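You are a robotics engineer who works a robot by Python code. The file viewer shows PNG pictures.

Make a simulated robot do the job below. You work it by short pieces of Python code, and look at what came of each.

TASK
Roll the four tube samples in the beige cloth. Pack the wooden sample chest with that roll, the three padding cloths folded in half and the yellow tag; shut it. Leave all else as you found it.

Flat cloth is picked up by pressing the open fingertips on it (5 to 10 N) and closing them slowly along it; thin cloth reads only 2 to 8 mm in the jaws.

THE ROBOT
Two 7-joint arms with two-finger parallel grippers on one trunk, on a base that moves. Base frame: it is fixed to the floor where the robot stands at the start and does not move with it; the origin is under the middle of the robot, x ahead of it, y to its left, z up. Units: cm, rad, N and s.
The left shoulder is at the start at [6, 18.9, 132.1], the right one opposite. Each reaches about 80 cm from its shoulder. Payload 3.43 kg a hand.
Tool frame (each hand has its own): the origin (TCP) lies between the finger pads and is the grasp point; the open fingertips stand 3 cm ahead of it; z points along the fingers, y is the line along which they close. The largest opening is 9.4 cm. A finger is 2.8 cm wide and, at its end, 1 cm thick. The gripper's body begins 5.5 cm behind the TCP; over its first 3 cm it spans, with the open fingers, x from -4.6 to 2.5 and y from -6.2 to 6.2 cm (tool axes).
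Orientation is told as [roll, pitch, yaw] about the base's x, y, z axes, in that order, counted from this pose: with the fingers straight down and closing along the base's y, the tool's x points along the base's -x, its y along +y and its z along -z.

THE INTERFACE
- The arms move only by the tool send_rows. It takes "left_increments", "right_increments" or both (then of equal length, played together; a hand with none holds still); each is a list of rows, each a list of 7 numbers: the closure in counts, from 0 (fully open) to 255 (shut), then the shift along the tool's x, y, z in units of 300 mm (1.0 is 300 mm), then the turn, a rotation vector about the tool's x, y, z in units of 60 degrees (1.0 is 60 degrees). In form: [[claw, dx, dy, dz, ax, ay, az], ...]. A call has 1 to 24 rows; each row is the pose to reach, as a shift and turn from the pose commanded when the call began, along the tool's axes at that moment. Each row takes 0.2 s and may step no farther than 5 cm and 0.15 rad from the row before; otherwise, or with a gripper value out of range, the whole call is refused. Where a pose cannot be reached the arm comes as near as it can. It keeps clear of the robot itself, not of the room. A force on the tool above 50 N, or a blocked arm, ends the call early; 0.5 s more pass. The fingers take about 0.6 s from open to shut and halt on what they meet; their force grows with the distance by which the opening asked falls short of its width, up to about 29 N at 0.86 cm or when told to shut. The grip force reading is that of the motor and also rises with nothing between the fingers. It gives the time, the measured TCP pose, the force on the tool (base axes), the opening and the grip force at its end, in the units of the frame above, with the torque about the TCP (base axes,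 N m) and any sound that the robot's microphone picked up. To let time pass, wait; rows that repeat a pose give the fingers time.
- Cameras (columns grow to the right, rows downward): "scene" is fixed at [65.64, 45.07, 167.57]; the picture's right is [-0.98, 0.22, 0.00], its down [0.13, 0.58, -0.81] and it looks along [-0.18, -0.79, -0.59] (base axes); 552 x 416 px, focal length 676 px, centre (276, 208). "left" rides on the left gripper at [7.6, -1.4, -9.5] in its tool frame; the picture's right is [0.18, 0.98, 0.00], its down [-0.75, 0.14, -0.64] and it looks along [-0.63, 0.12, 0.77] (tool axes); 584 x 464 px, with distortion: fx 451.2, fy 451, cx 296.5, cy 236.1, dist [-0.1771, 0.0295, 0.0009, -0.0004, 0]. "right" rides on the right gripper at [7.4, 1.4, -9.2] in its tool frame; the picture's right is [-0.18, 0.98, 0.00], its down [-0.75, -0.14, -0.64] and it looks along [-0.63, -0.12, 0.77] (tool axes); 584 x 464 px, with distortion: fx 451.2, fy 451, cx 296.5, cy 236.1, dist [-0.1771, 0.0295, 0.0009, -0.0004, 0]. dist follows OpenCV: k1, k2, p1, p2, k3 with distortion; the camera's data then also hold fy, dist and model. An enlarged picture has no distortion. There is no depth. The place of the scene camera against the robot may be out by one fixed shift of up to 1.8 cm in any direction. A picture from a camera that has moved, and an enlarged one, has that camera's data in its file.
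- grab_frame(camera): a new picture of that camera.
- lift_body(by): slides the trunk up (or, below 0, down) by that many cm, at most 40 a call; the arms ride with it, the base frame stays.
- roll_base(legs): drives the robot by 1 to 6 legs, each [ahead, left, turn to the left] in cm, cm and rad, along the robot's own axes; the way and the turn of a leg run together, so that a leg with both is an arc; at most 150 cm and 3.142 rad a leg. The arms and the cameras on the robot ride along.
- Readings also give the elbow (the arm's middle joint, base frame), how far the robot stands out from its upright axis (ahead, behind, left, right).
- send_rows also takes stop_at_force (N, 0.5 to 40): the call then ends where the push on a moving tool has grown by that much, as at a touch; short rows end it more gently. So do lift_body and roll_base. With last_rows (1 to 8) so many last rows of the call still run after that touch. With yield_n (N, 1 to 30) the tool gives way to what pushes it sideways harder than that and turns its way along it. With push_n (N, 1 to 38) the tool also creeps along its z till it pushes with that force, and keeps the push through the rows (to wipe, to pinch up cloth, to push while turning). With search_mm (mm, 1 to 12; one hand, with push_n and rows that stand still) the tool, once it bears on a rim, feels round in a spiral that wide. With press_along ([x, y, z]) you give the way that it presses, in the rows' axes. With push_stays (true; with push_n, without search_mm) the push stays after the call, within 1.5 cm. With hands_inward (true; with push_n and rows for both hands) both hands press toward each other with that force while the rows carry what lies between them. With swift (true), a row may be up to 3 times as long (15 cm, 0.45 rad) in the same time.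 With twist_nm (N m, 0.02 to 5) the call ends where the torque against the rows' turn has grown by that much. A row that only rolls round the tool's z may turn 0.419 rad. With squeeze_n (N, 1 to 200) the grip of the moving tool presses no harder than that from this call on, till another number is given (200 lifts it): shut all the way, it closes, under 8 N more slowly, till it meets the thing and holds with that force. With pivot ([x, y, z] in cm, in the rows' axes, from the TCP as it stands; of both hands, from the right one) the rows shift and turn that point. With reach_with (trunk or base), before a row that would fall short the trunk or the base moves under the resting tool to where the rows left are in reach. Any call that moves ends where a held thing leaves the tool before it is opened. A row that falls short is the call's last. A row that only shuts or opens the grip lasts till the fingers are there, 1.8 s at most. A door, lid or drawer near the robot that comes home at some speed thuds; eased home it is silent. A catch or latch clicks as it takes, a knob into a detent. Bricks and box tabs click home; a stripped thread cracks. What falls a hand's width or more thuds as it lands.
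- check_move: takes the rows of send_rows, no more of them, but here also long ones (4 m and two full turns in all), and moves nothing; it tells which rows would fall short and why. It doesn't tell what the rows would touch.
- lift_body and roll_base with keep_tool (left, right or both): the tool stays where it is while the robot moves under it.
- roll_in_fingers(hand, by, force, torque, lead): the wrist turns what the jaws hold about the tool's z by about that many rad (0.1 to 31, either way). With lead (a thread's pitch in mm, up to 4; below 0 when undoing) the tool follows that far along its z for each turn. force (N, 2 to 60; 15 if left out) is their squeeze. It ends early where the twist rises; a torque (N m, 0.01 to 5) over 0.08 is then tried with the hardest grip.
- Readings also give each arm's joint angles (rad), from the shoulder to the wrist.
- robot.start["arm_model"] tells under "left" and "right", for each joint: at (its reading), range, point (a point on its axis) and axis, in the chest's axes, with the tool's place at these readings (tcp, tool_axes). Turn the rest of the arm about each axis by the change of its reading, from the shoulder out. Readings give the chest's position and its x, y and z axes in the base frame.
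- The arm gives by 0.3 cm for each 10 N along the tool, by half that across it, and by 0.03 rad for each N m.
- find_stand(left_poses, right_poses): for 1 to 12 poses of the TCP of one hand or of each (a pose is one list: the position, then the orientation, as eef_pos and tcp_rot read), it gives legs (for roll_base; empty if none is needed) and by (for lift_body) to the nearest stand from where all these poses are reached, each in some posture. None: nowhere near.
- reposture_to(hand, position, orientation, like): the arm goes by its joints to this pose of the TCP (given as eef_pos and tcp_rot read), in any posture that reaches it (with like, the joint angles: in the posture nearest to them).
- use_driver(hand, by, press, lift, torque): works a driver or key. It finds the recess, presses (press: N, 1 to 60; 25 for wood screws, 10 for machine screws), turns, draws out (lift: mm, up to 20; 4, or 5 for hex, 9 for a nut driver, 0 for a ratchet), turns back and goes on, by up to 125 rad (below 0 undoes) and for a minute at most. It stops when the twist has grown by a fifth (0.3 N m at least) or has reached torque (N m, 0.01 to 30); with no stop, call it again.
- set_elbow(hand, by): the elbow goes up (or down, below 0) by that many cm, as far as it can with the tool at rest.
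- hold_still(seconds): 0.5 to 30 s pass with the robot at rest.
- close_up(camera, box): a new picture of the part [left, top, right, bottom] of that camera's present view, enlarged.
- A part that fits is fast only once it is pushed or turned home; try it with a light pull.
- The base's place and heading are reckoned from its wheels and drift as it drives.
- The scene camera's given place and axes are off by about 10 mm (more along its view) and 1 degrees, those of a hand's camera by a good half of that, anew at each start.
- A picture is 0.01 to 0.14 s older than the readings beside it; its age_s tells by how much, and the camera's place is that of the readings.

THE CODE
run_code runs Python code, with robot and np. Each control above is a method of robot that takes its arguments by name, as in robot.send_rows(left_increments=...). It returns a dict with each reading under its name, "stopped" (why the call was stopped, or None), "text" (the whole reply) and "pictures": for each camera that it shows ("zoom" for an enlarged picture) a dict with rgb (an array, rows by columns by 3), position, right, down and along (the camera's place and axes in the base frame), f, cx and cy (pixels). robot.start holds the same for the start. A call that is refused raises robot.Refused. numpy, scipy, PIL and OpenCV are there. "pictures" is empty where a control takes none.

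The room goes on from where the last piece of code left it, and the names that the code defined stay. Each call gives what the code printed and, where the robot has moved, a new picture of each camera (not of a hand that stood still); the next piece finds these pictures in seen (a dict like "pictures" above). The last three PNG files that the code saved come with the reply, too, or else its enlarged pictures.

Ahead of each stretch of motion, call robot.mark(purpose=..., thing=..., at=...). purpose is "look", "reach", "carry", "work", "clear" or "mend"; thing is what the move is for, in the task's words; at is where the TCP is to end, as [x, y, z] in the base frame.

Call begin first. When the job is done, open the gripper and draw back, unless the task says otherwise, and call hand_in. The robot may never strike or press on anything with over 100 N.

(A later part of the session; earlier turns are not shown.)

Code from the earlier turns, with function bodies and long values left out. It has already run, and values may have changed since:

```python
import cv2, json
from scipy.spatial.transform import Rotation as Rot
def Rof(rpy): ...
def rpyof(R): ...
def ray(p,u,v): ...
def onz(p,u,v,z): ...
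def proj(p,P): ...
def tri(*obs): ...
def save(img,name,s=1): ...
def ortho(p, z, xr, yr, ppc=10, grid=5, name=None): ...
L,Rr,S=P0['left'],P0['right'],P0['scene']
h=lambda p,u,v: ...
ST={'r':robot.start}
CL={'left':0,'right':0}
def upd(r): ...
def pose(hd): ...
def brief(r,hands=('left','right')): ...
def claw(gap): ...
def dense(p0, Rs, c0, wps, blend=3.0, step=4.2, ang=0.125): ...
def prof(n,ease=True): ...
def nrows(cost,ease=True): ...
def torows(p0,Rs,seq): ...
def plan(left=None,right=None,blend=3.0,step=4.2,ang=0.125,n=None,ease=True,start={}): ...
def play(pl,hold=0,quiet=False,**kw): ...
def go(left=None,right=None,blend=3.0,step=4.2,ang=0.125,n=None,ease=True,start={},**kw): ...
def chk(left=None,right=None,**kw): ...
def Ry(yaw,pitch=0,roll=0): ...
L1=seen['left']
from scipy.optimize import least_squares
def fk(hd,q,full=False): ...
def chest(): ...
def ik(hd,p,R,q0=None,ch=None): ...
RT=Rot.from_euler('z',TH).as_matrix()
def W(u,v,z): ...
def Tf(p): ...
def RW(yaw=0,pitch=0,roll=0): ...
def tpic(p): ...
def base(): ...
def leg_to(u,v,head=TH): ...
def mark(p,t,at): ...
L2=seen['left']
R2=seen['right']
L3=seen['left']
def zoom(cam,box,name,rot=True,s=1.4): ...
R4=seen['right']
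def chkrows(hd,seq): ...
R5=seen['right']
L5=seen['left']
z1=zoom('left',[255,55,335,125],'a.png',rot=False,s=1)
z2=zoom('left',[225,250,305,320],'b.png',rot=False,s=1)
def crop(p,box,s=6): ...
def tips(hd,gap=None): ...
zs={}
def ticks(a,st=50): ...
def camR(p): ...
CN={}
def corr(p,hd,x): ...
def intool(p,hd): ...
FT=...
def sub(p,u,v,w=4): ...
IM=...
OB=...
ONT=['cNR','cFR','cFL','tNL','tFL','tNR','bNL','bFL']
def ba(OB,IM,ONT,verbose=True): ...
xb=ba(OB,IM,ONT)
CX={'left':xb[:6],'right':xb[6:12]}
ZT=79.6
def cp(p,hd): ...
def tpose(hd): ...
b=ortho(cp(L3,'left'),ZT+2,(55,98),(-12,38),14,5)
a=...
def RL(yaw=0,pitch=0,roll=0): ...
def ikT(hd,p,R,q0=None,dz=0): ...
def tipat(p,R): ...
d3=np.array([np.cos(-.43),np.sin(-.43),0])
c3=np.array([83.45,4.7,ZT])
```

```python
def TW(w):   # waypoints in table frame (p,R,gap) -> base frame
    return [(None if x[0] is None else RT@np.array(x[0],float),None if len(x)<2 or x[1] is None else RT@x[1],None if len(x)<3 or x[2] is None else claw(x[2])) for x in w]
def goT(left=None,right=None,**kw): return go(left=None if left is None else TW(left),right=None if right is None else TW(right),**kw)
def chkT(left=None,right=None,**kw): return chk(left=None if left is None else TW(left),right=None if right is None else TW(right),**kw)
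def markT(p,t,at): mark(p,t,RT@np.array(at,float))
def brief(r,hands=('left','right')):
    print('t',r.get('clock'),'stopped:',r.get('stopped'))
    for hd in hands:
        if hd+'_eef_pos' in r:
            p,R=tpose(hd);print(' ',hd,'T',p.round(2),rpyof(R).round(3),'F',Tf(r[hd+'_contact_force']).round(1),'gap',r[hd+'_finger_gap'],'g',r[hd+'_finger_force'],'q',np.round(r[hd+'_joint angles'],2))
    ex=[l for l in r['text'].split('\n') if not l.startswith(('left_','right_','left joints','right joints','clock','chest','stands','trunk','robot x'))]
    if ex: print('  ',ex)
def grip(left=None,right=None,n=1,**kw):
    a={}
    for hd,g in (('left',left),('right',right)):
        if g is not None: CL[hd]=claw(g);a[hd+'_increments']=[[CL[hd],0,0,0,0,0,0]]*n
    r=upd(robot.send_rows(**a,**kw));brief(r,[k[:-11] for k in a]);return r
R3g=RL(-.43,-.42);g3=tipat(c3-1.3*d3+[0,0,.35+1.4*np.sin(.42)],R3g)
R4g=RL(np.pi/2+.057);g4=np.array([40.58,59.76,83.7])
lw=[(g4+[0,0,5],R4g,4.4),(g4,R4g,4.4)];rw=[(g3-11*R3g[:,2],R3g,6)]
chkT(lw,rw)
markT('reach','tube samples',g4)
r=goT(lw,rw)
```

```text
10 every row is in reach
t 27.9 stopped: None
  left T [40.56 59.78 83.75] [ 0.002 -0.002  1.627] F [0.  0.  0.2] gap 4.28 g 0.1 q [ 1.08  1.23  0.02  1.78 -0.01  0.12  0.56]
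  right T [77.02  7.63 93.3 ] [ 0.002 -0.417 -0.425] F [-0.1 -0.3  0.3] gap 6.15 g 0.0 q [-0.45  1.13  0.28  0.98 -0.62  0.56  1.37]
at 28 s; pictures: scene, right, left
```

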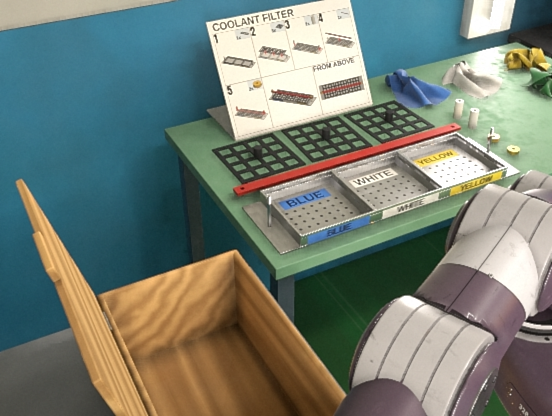

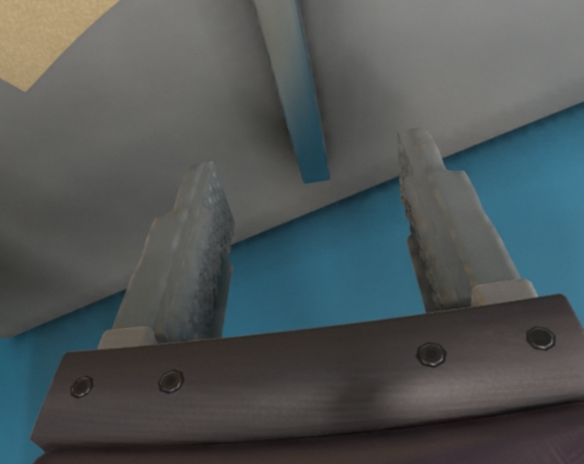

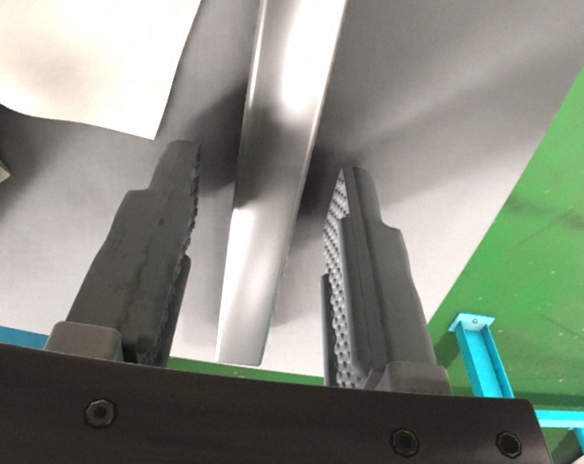

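```python
L6=seen['left'];R6=seen['right']
z3=zoom('left',[195,330,285,385],'a.png',rot=False,s=1);z4=zoom('right',[280,140,350,200],'b.png',rot=False,s=1)
a=ortho(cp(R6,'right'),ZT+2,(70,98),(-10,15),20,2.5);b=ortho(cp(L6,'left'),ZT+2,(33,50),(50,75),20,2.5)
save(np.vstack([a,b]),'c.png')
print(tri((cp(L5,'left'),*sub(L5,223,180)),(cp(L6,'left'),*sub(L6,154,139))))
```

```text
(array([44.509, 59.28 , 79.832]), [0.02, 0.02])
at 28 s; pictures: a.png, b.png, c.png
```

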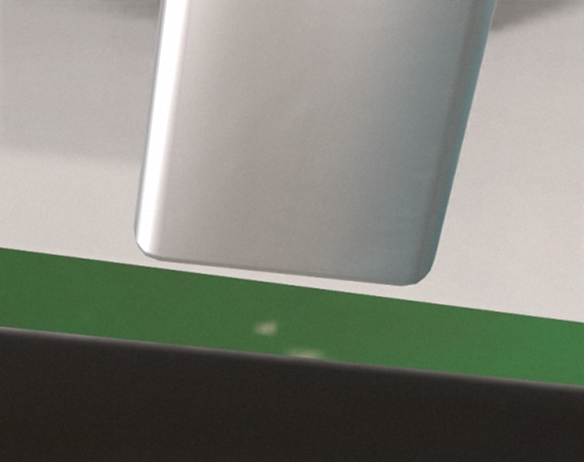

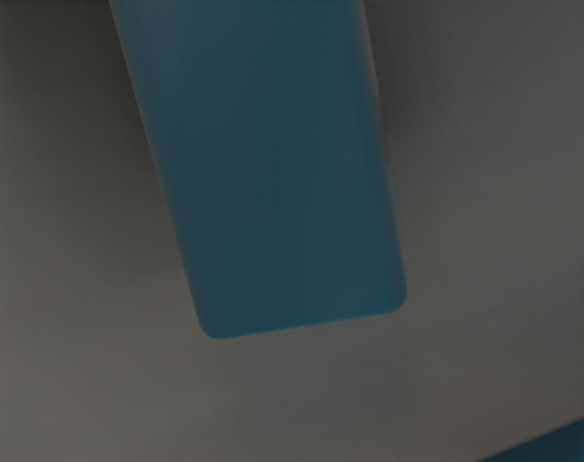

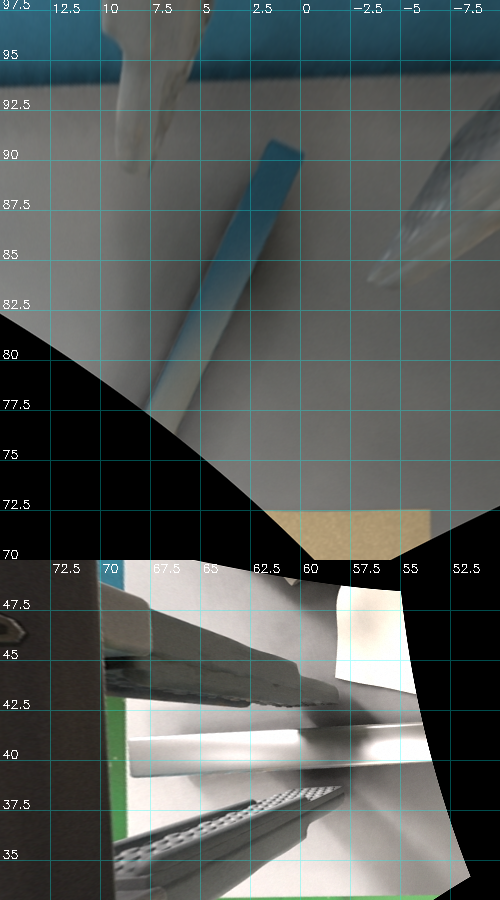

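```python
for z_,hd,A,B in ((z3,'left',(133,257),(430,289)),(z4,'right',(203,341),(409,308))):
    a=onz(cp(z_,hd),*A,ZT+2);b_=onz(cp(z_,hd),*B,ZT+2);print(a,b_,np.linalg.norm(a-b_),(a+b_)/2)
print(tri((cp(z3,'left'),281,273),(cp(z2,'left'),289,289)))
print(tri((cp(z4,'right'),306,324),(cp(R4,'right'),394,293.5),(cp(L3,'left'),85.5,340.5)))
print(tri((cp(R6,'right'),*sub(R6,26,92)),(cp(R5,'right'),*sub(R5,339,173))))
```

```text
[41.076 68.623 81.6  ] [39.028 68.522 81.6  ] 2.0509151390626794 [40.052 68.573 81.6  ]
[90.356 -0.334 81.6  ] [91.164  1.481 81.6  ] 1.9861798404211723 [90.76   0.574 81.6  ]
(array([40.171, 67.542, 82.284]), [0.01, 0.01])
(array([90.403,  1.054, 82.023]), [0.26, 0.1, 0.27])
(array([72.999, -8.23 , 80.035]), [0.05, 0.05])
at 28 s; pictures: none, as the robot has not moved
```

```python
ZT=79.85
c3=np.array([90.65,.7,ZT])-8.5*d3
g3=tipat(c3-1.0*d3+[0,0,.4+1.4*np.sin(.42)],R3g)
markT('reach','tube sample',g3)
r=goT(None,[(g3,R3g,4.5)],step=3)
r=grip(0,0)
```

```text
t 30.0 stopped: None
  right T [80.97  5.03 83.61] [-0.004 -0.422 -0.435] F [-0.  -0.1  0.4] gap 4.66 g 0.1 q [-0.38  1.66  0.05  0.54 -0.51  0.66  1.18]
t 31.0 stopped: None
  left T [40.54 59.84 83.76] [ 0.001 -0.002  1.618] F [-0.1 -0.2  0.2] gap 1.97 g 28.6 q [ 1.08  1.23  0.01  1.78 -0.02  0.12  0.55]
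  right T [80.9   5.04 83.55] [ 0.002 -0.419 -0.436] F [ 0.1 -0.2  0.3] gap 1.97 g 28.9 q [-0.38  1.65  0.06  0.55 -0.51  0.65  1.19]
at 31 s; pictures: scene, right, left
```

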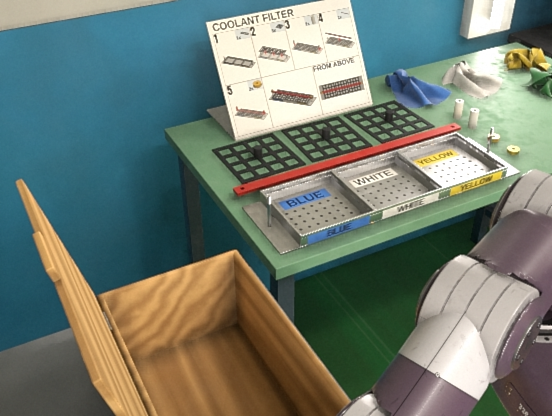

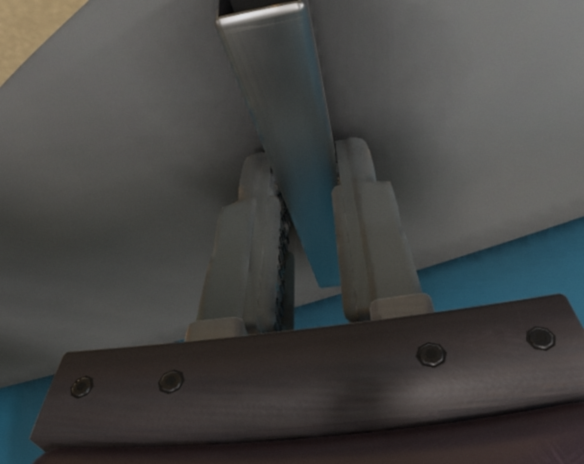

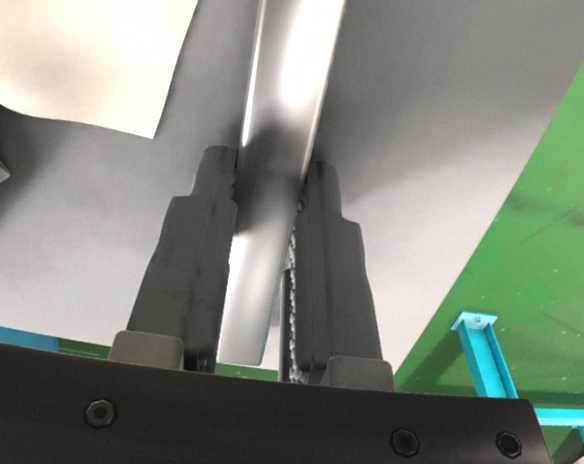

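```python
R7=seen['right']
ne=onz(cp(R7,'right'),261,13,ZT+2);p,R=tpose('right');yaw=rpyof(R)[2];dd=np.array([np.cos(yaw),np.sin(yaw),0])
cen=ne+8.5*dd;cen[2]=p[2];off3=(cen-p)@dd;print(ne,cen,off3,(cen-p)@np.array([-dd[1],dd[0],0]))
UA,VC=48.9,5.45
Rp=RL(-np.pi/2,-.42);pA=np.array([UA,VC+off3,p[2]+.15])
pl,Rl=tpose('left')
rw=[(p+[-2,0,7],R,0),(pA+[3,0,8],Rp,0),(pA+[0,0,1.0],Rp,0)]
lw=[(pl+[0,0,9],Rl,0),([48,44,94],RL(np.pi/2),0)]
chkT(lw,rw)
markT('carry','tube sample',pA)
r=goT(lw,rw,step=3.6)
```

```text
[74.987  7.846 81.85 ] [82.691  4.256 83.55 ] 1.9529996598161412 0.04475343224131217
15 every row is in reach
t 34.5 stopped: None
  left T [48.12 44.03 94.  ] [0.    0.    1.573] F [-0.1  0.1 -1.4] gap 1.97 g 29.3 q [ 0.61  0.8   0.13  2.17 -0.01  0.04  0.98]
  right T [48.93  7.42 84.7 ] [-0.002 -0.424 -1.568] F [ 0.8 -0.8 -1.6] gap 1.97 g 29.2 q [-0.8   0.9   0.74  1.27 -0.52  0.61  2.86]
at 34 s; pictures: scene, right, left
```

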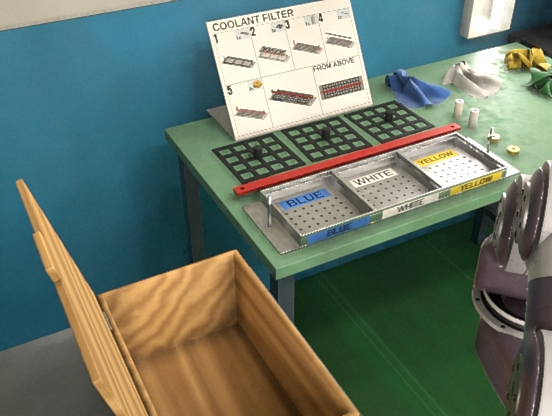

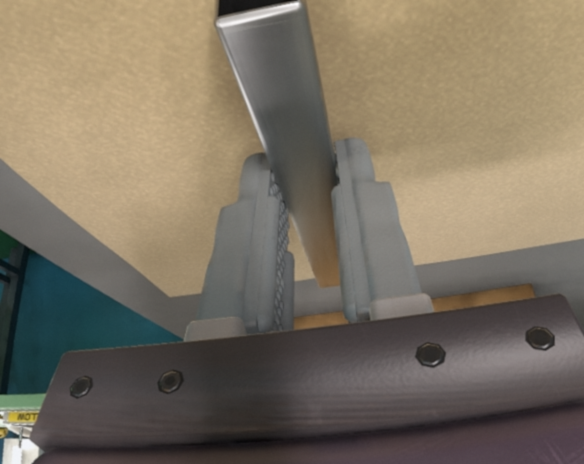

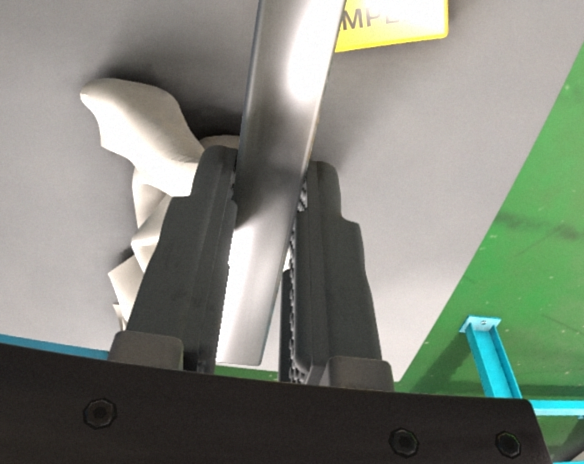

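```python
R8=seen['right'];print('cloth NR',onz(cp(R8,'right'),171,297,ZT+.1))
p,R=tpose('right')
markT('carry','tube sample',pA)
r=goT(None,[(pA+[0,0,-.25],Rp,0)],step=.5,ease=False,stop_at_force=3)
r=grip(None,3.6)
```

```text
cloth NR [36.518 -9.774 79.95 ]
t 35.8 stopped: stopped in row 3 (right hand): the force on the tool changed by as much as was asked; the commanded pose now lies on the row's line, as far along as the tool got
  right T [48.91  7.43 83.88] [-0.002 -0.426 -1.568] F [ 0.2 -0.8 -0.1] gap 1.97 g 29.2 q [-0.81  0.93  0.74  1.25 -0.52  0.61  2.86]
   ["stopped in row 3 (right hand): the force on the tool changed by as much as was asked; the commanded pose now lies on the row's line, as far along as the tool got"]
t 36.3 stopped: None
  right T [48.94  7.4  83.91] [-0.    -0.419 -1.57 ] F [ 0.5 -0.9  0.1] gap 3.57 g 0.0 q [-0.8   0.92  0.74  1.25 -0.52  0.6   2.87]
at 36 s; pictures: scene, right
```

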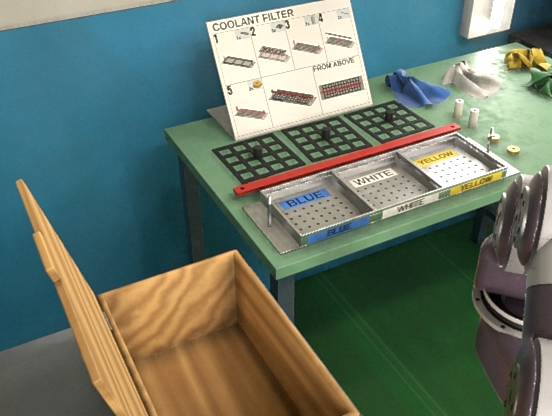

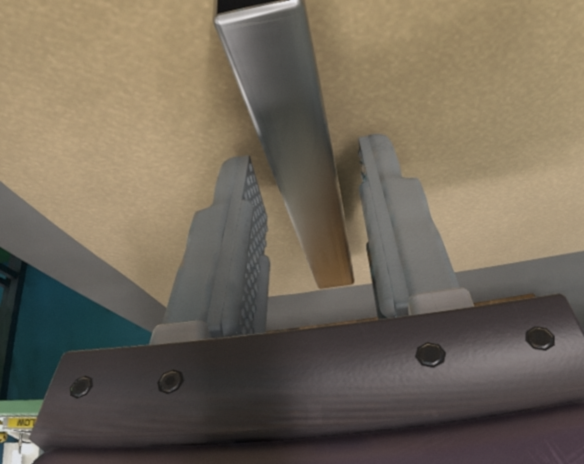

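```python
p,R=tpose('right')
rw=[(p+[0,1.5,6],R,3.6),([50,-3,101],RL(-.6,-.1),4),([48,-10,104],RL(.6),4),([46,-11,104],RL(np.pi/2),4)]
lw=[([50,34,93],RL(np.pi/2),0),([51,5.45,90],RL(np.pi/2),0)]
pl=plan(TW(lw),TW(rw),ang=.14)
print(len(pl['left'][2]),[ (round(Tf(a[0])[1]),round(Tf(b[0])[1])) for a,b in zip(pl['left'][2],pl['right'][2])])
chkT(lw,rw,ang=.14)
```

```text
26 [(43, 8), (42, 9), (40, 8), (39, 6), (37, 4), (36, 3), (34, 1), (33, -1), (31, -2), (29, -3), (28, -4), (26, -5), (25, -6), (23, -7), (21, -7), (20, -8), (18, -9), (17, -10), (15, -10), (14, -10), (12, -10), (10, -11), (9, -11), (7, -11), (6, -11), (5, -11)]
24 every row is in reach
at 36 s; pictures: scene
```

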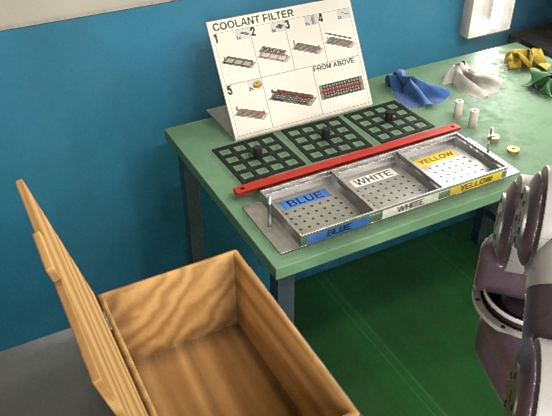

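```python
markT('carry','tube sample',[51,5.45,90])
r=play(pl)
```

```text
t 43.7 stopped: None
  left T [50.97  5.47 90.01] [0.    0.    1.573] F [-0.2 -0.1 -1.6] gap 1.97 g 28.5 q [-0.64  0.8   0.38  1.8  -0.01  0.15  2.21]
  right T [ 45.89 -10.94 103.96] [-0.005  0.     1.568] F [-0.  -0.1  0.2] gap 3.88 g 0.1 q [-0.03  0.39  0.03  2.58 -0.01  0.14 -1.53]
at 44 s; pictures: scene, right, left
```

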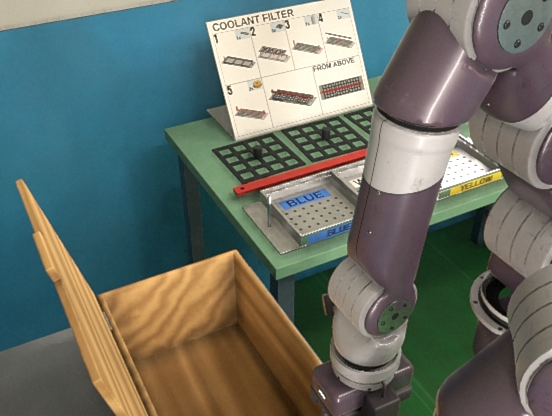

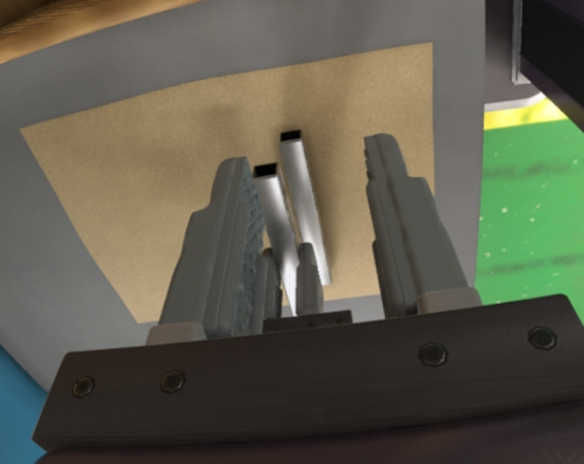

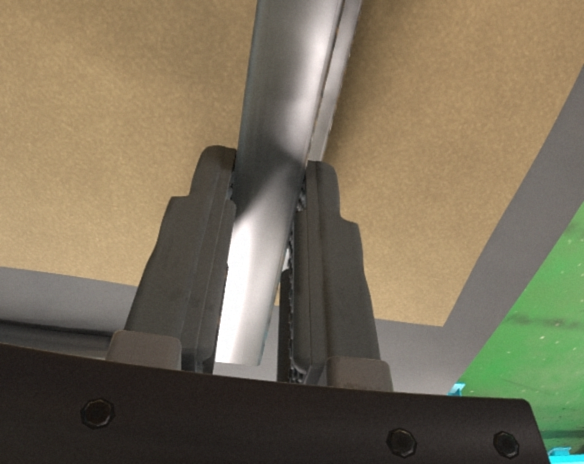

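```python
R9=seen['right'];L9=seen['left']
z5=zoom('right',[235,115,335,195],'a.png',rot=False,s=1.0);z6=zoom('right',[255,225,355,325],'b.png',rot=False,s=1.0)
for n,(u,v) in dict(NR=(433,41),FR=(20,128),FL=(139,323)).items(): print(n,onz(cp(R9,'right'),*sub(R9,u,v),ZT+.2))
print('NL',onz(cp(L9,'left'),*sub(L9,443,326),ZT+.2))
print('A right edge from left cam',onz(cp(L9,'left'),361,2,ZT+2.2),onz(cp(L9,'left'),325,150,ZT+2.2))
```

```text
NR [36.437 -7.988 80.05 ]
FR [72.139 -7.82  80.05 ]
FL [72.121 19.452 80.05 ]
NL [37.159 19.    80.05 ]
A right edge from left cam [48.578  0.047 82.05 ] [48.502  6.277 82.05 ]
at 44 s; pictures: a.png, b.png
```

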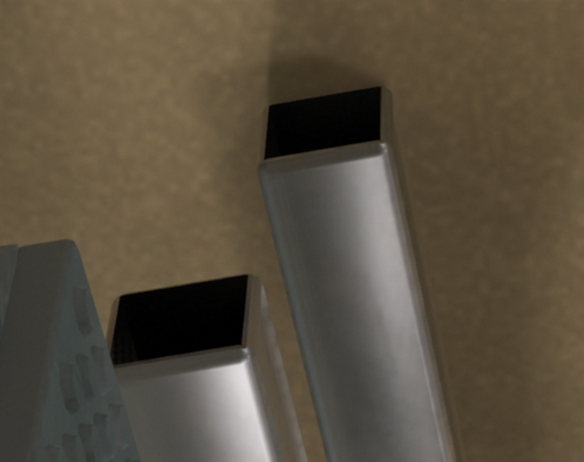

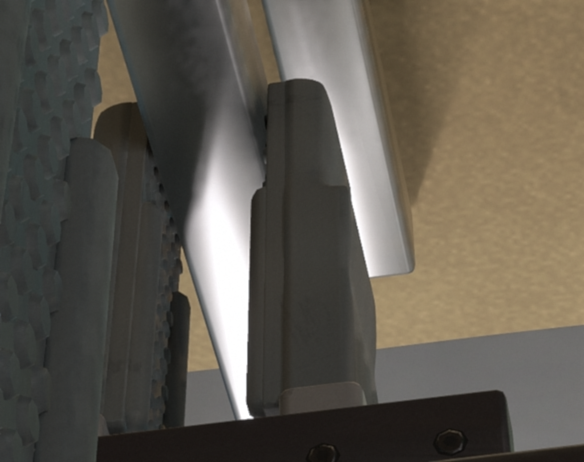

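```python
c5=cp(z5,'right');c6=cp(z6,'right')
print('A',onz(c5,259,168,82.05),onz(c5,392,148,82.05),onz(c6,415,272,82.05))
print('B',onz(c5,107,372,88.1),onz(c5,253,353,88.1),onz(c6,238,421,88.1))
```

```text
A [49.373 -2.372 82.05 ] [47.459 -2.334 82.05 ] [47.428 14.646 82.05 ]
B [50.901 -3.19  88.1  ] [49.082 -3.129 88.1  ] [50.903 11.823 88.1  ]
at 44 s; pictures: none, as the robot has not moved
```

```python
pB=np.array([51.72,6.1,85.2])
markT('carry','tube sample',pB)
r=goT([(pB+[0,0,2],RL(np.pi/2),0),(pB,RL(np.pi/2),0)],step=1.5,blend=1)
z5=zoom('right',[235,105,335,185],'a.png',rot=False,s=1.0);z6=zoom('right',[255,215,355,315],'b.png',rot=False,s=1.0)
```

```text
t 45.1 stopped: None
  left T [51.75  6.07 85.26] [0.    0.    1.573] F [-0.1  0.5  0.8] gap 1.97 g 29.1 q [-0.61  0.95  0.4   1.69 -0.    0.1   2.18]
at 45 s; pictures: scene, left, a.png, b.png
```

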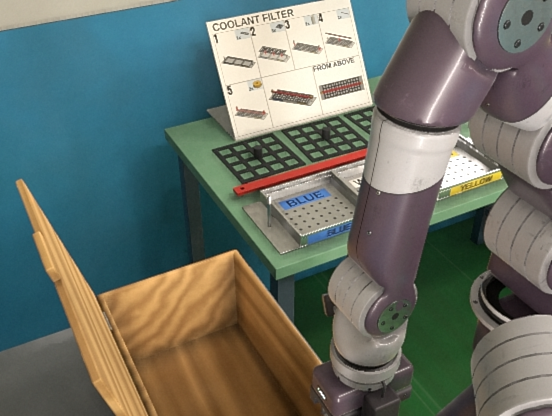

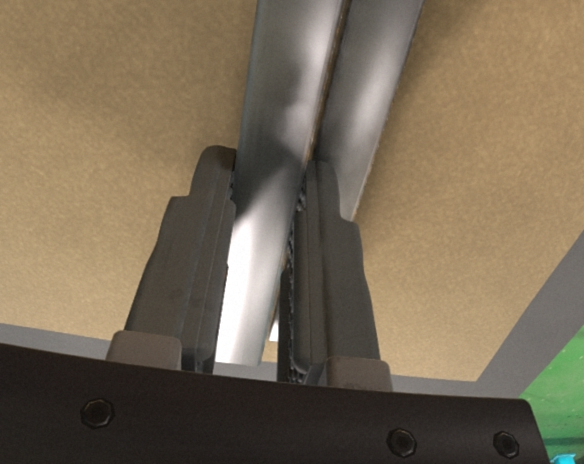

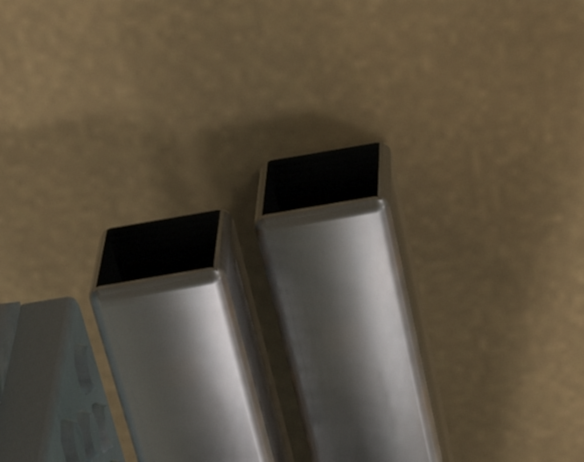

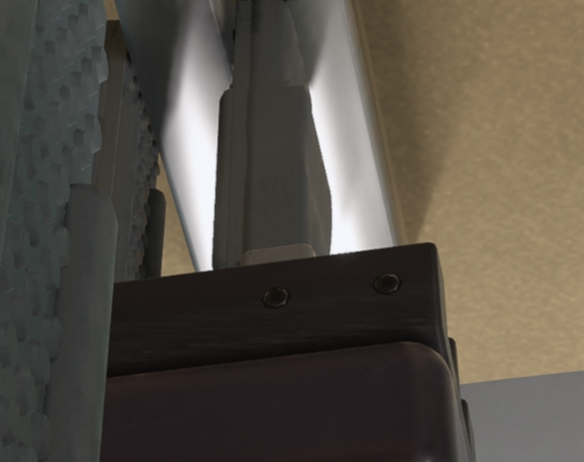

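```python
pB=np.array([51.5,6.1,85.5])
r=goT([(pB,RL(np.pi/2),0)],n=1)
r=grip(3.2)
z5=zoom('right',[235,105,335,185],'a.png',rot=False,s=1.0)
c=cp(L9,'left')
```

```text
t 45.7 stopped: None
  left T [51.51  6.1  85.41] [ 0.002 -0.002  1.565] F [-0.2  0.1 -1.6] gap 1.97 g 29.1 q [-0.61  0.94  0.41  1.7  -0.01  0.09  2.18]
t 46.3 stopped: None
  left T [51.54  6.12 85.44] [ 0.002 -0.002  1.565] F [-0.3 -0.1  0. ] gap 3.2 g 0.0 q [-0.61  0.94  0.41  1.7  -0.    0.1   2.18]
at 46 s; pictures: scene, left, a.png
```

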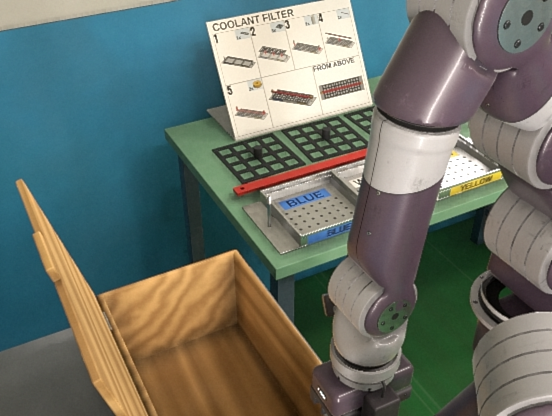

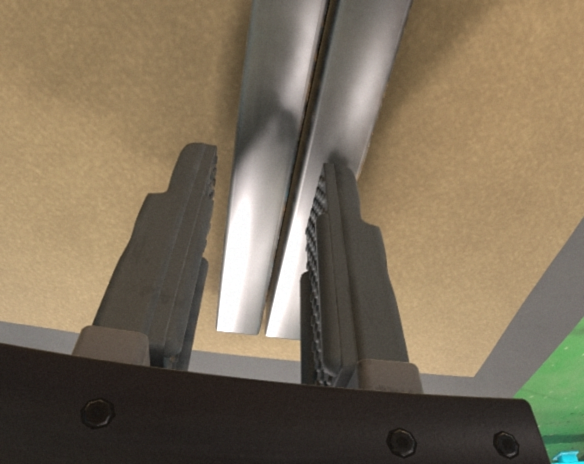

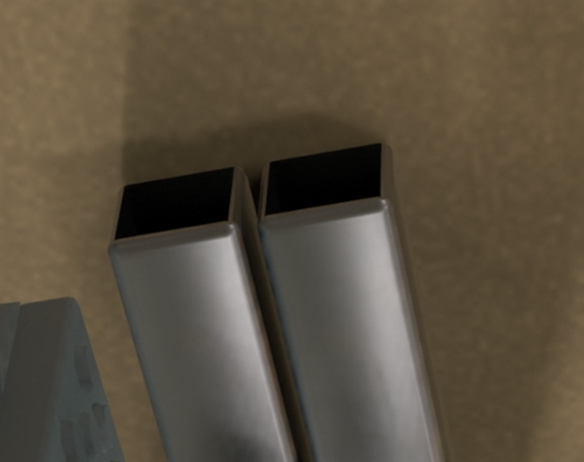

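```python
ZT=80.0
L10=seen['left'];c=cp(L10,'left');print('B',onz(c,217,331,82.3),onz(c,259,334,82.3),'A',onz(c,266,337,82.3))
p,R=tpose('left');g1=np.array([65.4,26.0,83.7]);R1=RL(.07)
markT('reach','tube sample',g1)
r=goT([(p+[0,0,5],R,4),(g1+[-1,-1,7],R1,5),(g1+[0,0,4],R1,5),(g1,R1,5)],ang=.14)
```

```text
B [52.59  13.949 82.3  ] [50.744 13.814 82.3  ] A [50.411 13.974 82.3  ]
t 50.6 stopped: None
  left T [65.38 26.01 83.75] [-0.005 -0.005  0.074] F [-0.1  0.   0.3] gap 4.9 g 0.0 q [-0.    1.12  0.3   1.4   0.01  0.32  0.06]
at 51 s; pictures: scene, left
```

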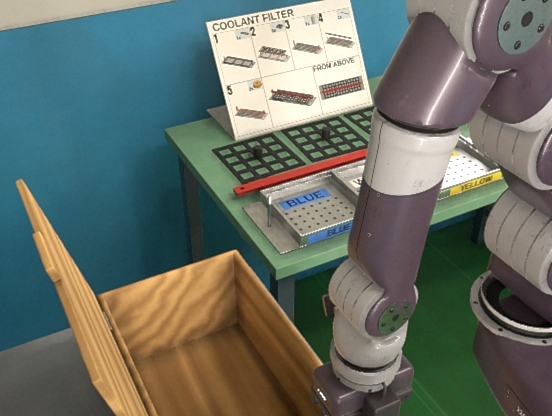

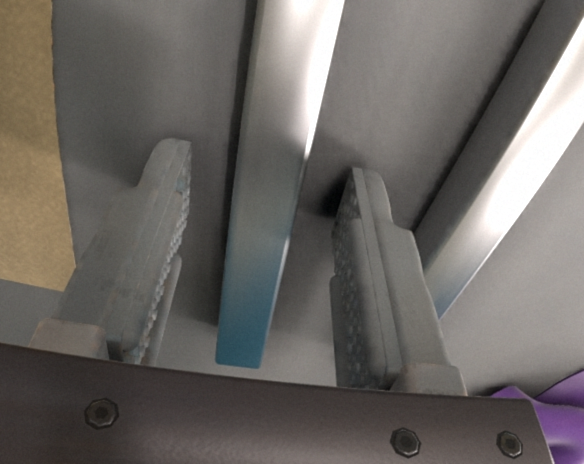

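```python
L11=seen['left'];c=cp(L11,'left');print('t1 far',onz(c,216,364,82),onz(c,260,368,82),'t2 left edge',onz(c,583,87,82),onz(c,441,315,82),'t2 top right edge',onz(c,574,3,82),onz(c,425,268,82))
r=grip(0)
p,R=tpose('left');pC=np.array([49.42,6.05,86.0]);Rq=RL(np.pi/2)
markT('carry','tube sample',pC)
r=goT([(p+[0,0,6],R,0),(pC+[1,2,6],Rq,0),(pC+[0,0,3],Rq,0),(pC+[0,0,.8],Rq,0)],ang=.14)
z5=zoom('right',[235,105,335,185],'a.png',rot=False,s=1.0)
```

```text
t1 far [73.76  25.794 82.   ] [73.525 27.658 82.   ] t2 left edge [58.991 33.331 82.   ] [68.366 33.571 82.   ] t2 top right edge [57.168 31.858 82.   ] [66.244 31.86  82.   ]
t 51.4 stopped: None
  left T [65.35 26.01 83.76] [-0.003 -0.004  0.074] F [0.  0.1 0. ] gap 1.97 g 28.9 q [-0.    1.12  0.3   1.4   0.01  0.32  0.06]
t 55.2 stopped: None
  left T [49.3   6.05 86.72] [0.002 0.    1.564] F [-0.2  0.1 -1.6] gap 1.97 g 28.7 q [-0.65  0.84  0.48  1.75 -0.    0.06  2.22]
at 55 s; pictures: scene, left, a.png
```

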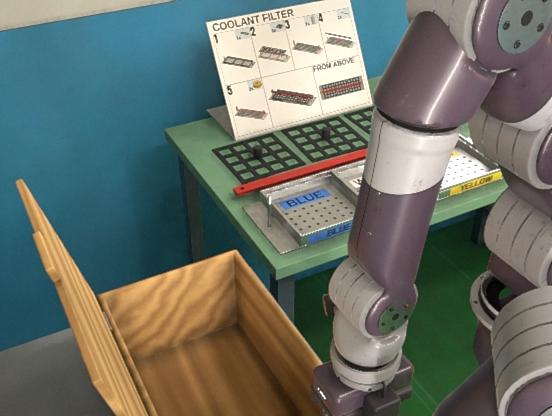

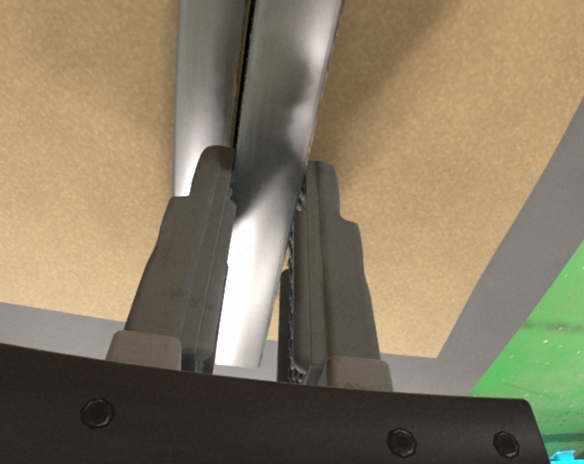

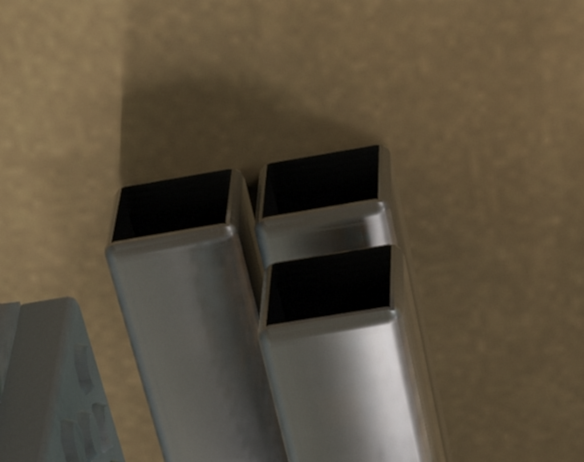

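```python
r=goT([(pC+[0,0,-.3],Rq,0)],step=.45,ease=False,stop_at_force=3)
r=grip(3.2)
p,R=tpose('left');g2=np.array([65.4,32.6,84.05]);R2_=RL(-.01)
markT('reach','tube sample',g2)
r=goT([(p+[0,0,5],R,4),(g2+[-1,-1,7],R2_,5),(g2+[0,0,4],R2_,5),(g2,R2_,5)],ang=.14)
z5=zoom('right',[235,105,335,185],'a.png',rot=False,s=1.0)
```

```text
t 56.7 stopped: stopped in row 3 (left hand): the force on the tool changed by as much as was asked; the commanded pose now lies on the row's line, as far along as the tool got
  left T [49.5   6.03 85.81] [ 0.002 -0.002  1.573] F [-0.3  0.2 -0.1] gap 1.97 g 28.9 q [-0.65  0.87  0.49  1.72  0.    0.06  2.22]
   ["stopped in row 3 (left hand): the force on the tool changed by as much as was asked; the commanded pose now lies on the row's line, as far along as the tool got"]
t 58.0 stopped: None
  left T [49.44  6.13 85.75] [ 0.003 -0.002  1.575] F [-0.3 -0.   0.2] gap 3.2 g 0.0 q [-0.64  0.87  0.49  1.72  0.    0.06  2.21]
t 62.3 stopped: None
  left T [65.44 32.54 84.06] [-0.002 -0.002 -0.008] F [-0.1  0.1 -0.1] gap 4.9 g 0.0 q [ 0.15  1.11  0.32  1.36  0.01  0.35 -0.16]
at 62 s; pictures: scene, left, a.png
```

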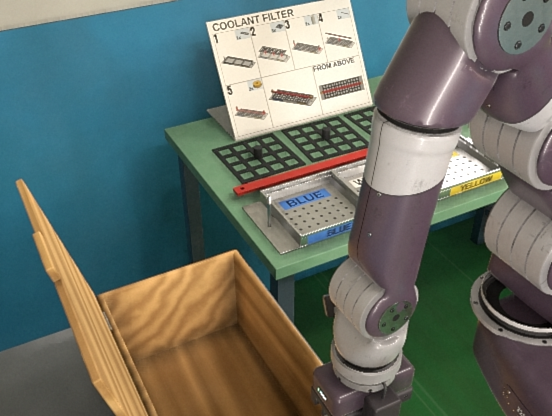

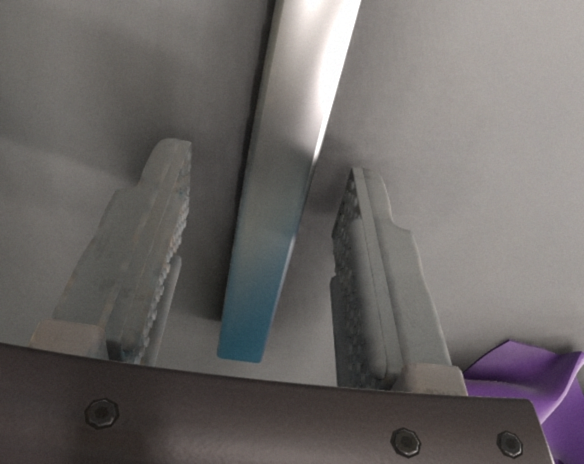

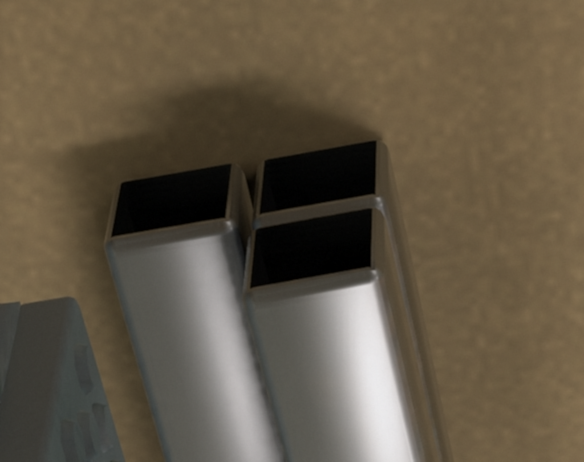

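```python
r=grip(0)
p,R=tpose('left');pD=np.array([51.7,6.05,87.45])
markT('carry','tube sample',pD)
r=goT([(p+[0,0,6],R,0),(pD+[1.5,2,5],Rq,0),(pD+[.3,0,2.5],Rq,0),(pD,Rq,0)],ang=.14,blend=2)
z5=zoom('right',[235,105,335,185],'a.png',rot=False,s=1.0)
```

```text
t 62.9 stopped: None
  left T [65.47 32.52 84.07] [-0.003  0.    -0.008] F [-0.8 -0.2  0.1] gap 1.97 g 29.2 q [ 0.15  1.11  0.32  1.36  0.01  0.35 -0.17]
t 67.2 stopped: None
  left T [51.65  6.11 87.36] [-0.    -0.005  1.57 ] F [-0.3  0.1 -1.3] gap 1.97 g 28.5 q [-0.61  0.83  0.49  1.68 -0.04  0.14  2.22]
at 67 s; pictures: scene, left, a.png
```

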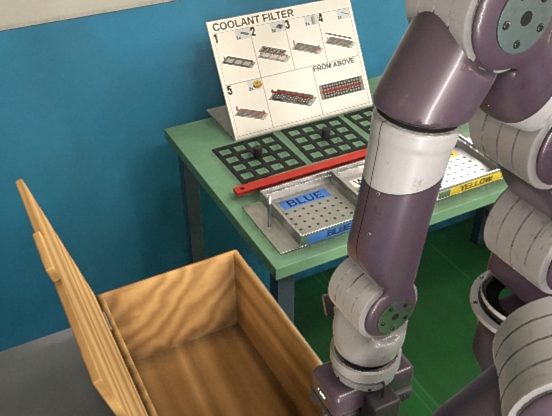

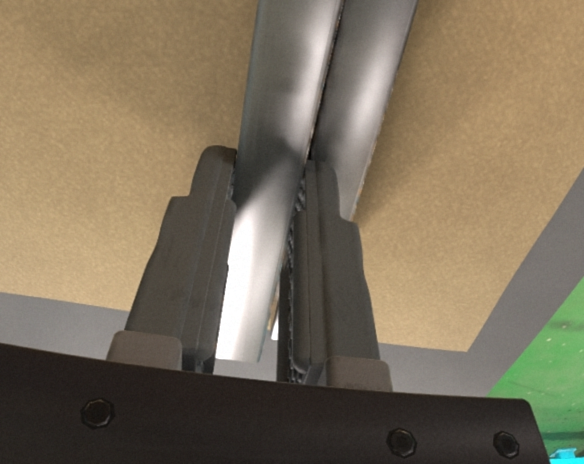

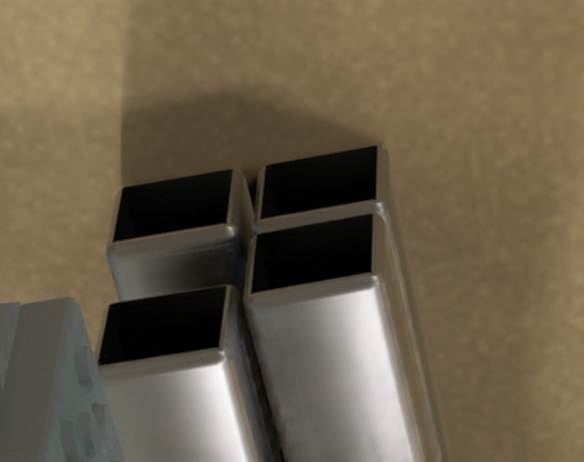

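```python
r=grip(3.2)
p,R=tpose('left');RLh=RL(-np.pi/2);RRh=RL(np.pi/2)
G=3.2
pl_=np.array([37.1+.55+G/2,13.5,85.0]);pr_=np.array([36.6+.55+G/2,-2.4,85.0])
lw=[(p+[0,0,5],R,G),([49,15,95],RL(.3),G),([42,15,91],RL(-1.3),G),(pl_+[0,0,3],RLh,G),(pl_,RLh,G)]
rw=[([45,-10,103],RRh,G),(pr_+[1,-2,10],RRh,G),(pr_,RRh,G)]
pl=plan(TW(lw),TW(rw),ang=.14)
print(len(pl['left'][2]),[ (tuple(Tf(a[0]).round().astype(int).tolist()),tuple(Tf(b[0]).round().astype(int).tolist())) for a,b in zip(pl['left'][2],pl['right'][2])][::3])
chkT(lw,rw,ang=.14)
z5=zoom('right',[225,105,335,195],'a.png',rot=False,s=1.0)
```

```text
t 67.7 stopped: None
  left T [51.62  6.11 87.39] [-0.007 -0.002  1.569] F [-0.3 -0.   0. ] gap 3.16 g 0.1 q [-0.61  0.83  0.5   1.68 -0.05  0.13  2.23]
26 [((52, 6, 89), (46, -11, 104)), ((51, 8, 93), (44, -9, 102)), ((50, 11, 94), (43, -8, 100)), ((49, 14, 95), (42, -6, 98)), ((48, 15, 94), (40, -5, 96)), ((46, 15, 93), (40, -4, 93)), ((44, 15, 92), (39, -4, 91)), ((42, 15, 91), (39, -3, 88)), ((39, 14, 87), (39, -2, 85))]
24 every row is in reach
at 68 s; pictures: scene, left, a.png
```

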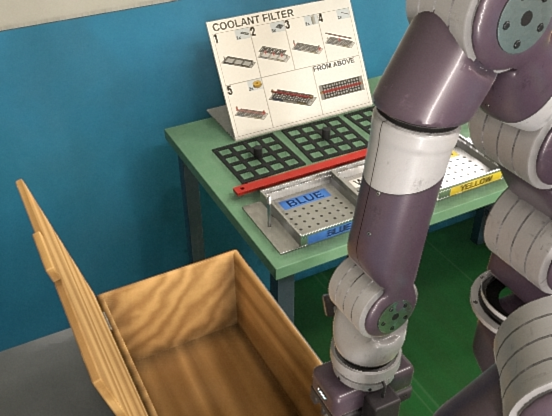

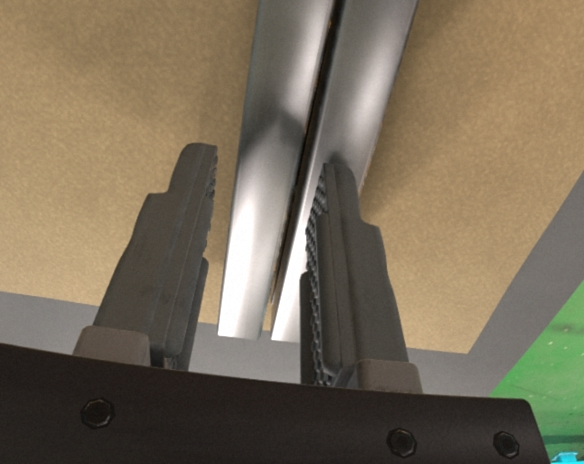

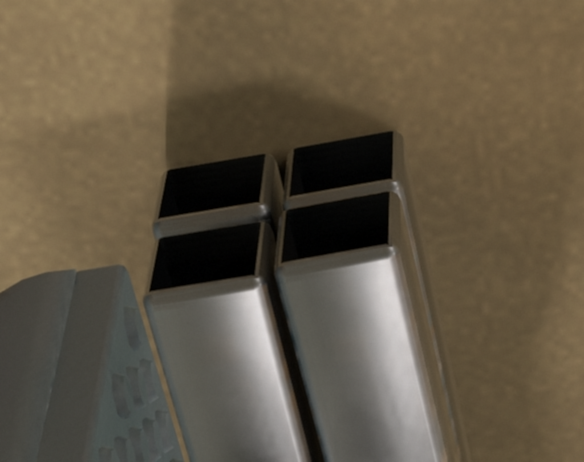

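```python
markT('reach','beige cloth',pl_)
r=play(pl)
```

```text
t 75.5 stopped: None
  left T [39.27 13.54 85.02] [-0.005  0.    -1.569] F [-0.1  0.3  0.2] gap 3.16 g 0.0 q [-0.65  0.55  1.03  1.81 -0.01 -0.24 -0.91]
  right T [38.78 -2.46 85.02] [-0.003  0.002  1.568] F [-0.4  0.1 -0.4] gap 3.37 g 0.2 q [-0.52  0.9   0.56  2.19  0.01 -0.52 -1.05]
at 76 s; pictures: scene, right, left
```

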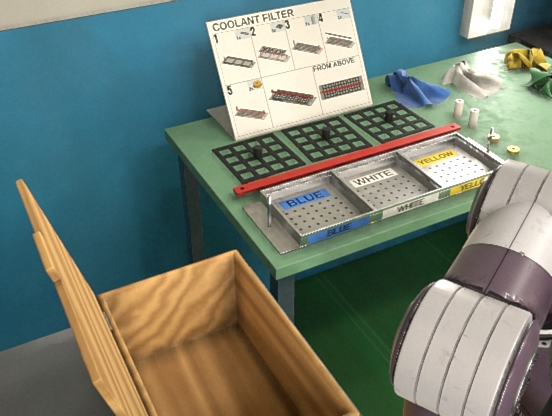

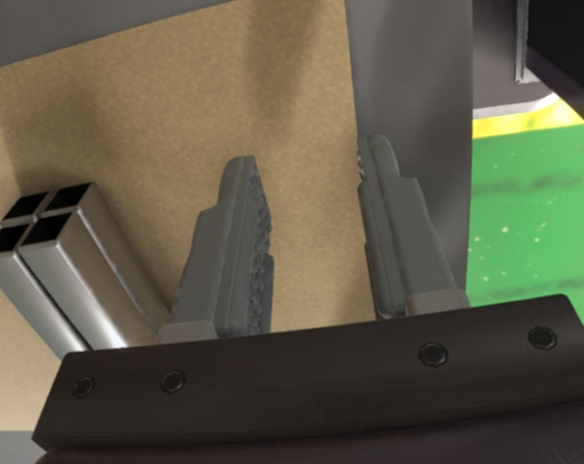

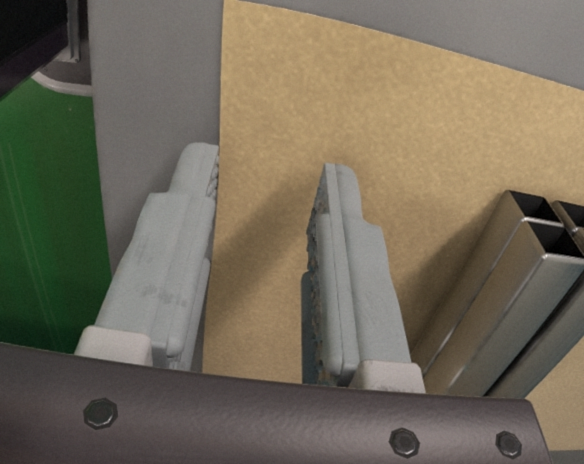

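```python
L12=seen['left'];R12=seen['right']
for hd,p,pts in (('left',L12,[(224,2),(221,130),(212,260),(203,370)]),('right',R12,[(345,2),(358,130)])):
    c=cp(p,hd);print(hd,[onz(c,u,v,ZT+.2).round(2) for u,v in pts])
print(onz(cp(L12,'left'),507,190,ZT+.2),onz(cp(R12,'right'),94,182,ZT+.2))
```

```text
left [array([37.28, 18.82, 80.2 ]), array([37.62, 14.57, 80.2 ]), array([37.75,  8.42, 80.2 ]), array([37.75, -0.1 , 80.2 ])]
right [array([36.62, -7.62, 80.2 ]), array([36.75, -2.96, 80.2 ])]
[48.591 14.263 80.2  ] [47.709 -2.749 80.2  ]
at 76 s; pictures: none, as the robot has not moved
```

```python
def pinch(shift,force=6,pre=4,stepg=.4,hold=3):
    # shift: {hand: vector (table frame) travelled while the fingers close}
    gs={hd:ST['r'][hd+'_finger_gap'] for hd in shift};n=int(np.ceil(max(gs.values())/stepg));n=min(n,24-pre-hold);a={}
    for hd,sv in shift.items():
        p,R=tpose(hd);d=R.T@np.array(sv,float)/30;c0=CL[hd];rows=[[c0,0,0,0,0,0,0]]*pre
        for i in range(1,n+1): rows.append([c0+(255-c0)*i/n,*map(float,d*i/n),0,0,0])
        rows+=[rows[-1]]*hold;a[hd+'_increments']=rows;CL[hd]=255.
    r=upd(robot.send_rows(**a,push_n=force));brief(r,list(shift));return r
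markT('work','beige cloth',[40,13.5,83.2])
r=goT([([40.0,13.5,83.6],RLh,G)],[([39.2,-2.4,83.6],RRh,G)],n=2)
r=pinch({'left':[1.4,0,0],'right':[1.4,0,0]})
```

```text
t 76.4 stopped: None
  left T [39.95 13.53 83.58] [ 0.    -0.002 -1.577] F [-0.2  0.3  0.4] gap 3.16 g 0.1 q [-0.64  0.61  1.01  1.78 -0.   -0.26 -0.94]
  right T [39.21 -2.31 83.62] [ 0.002 -0.002  1.575] F [-0.2 -0.5  0.3] gap 3.37 g 0.1 q [-0.51  0.9   0.62  2.11 -0.   -0.49 -1.06]
t 79.9 stopped: None
  left T [41.38 13.5  83.25] [ 0.003 -0.005 -1.57 ] F [-0.9  0.2  5.9] gap 0.2 g 26.6 q [-0.6   0.63  0.99  1.74 -0.01 -0.23 -0.97]
  right T [40.58 -2.34 83.13] [0.005 0.001 1.575] F [-0.8  0.7  6.8] gap 0.71 g 20.4 q [-0.47  0.92  0.6   2.07 -0.01 -0.44 -1.1 ]
   ['the right forearm leant on something, up to 13 N']
at 80 s; pictures: scene, right, left
```

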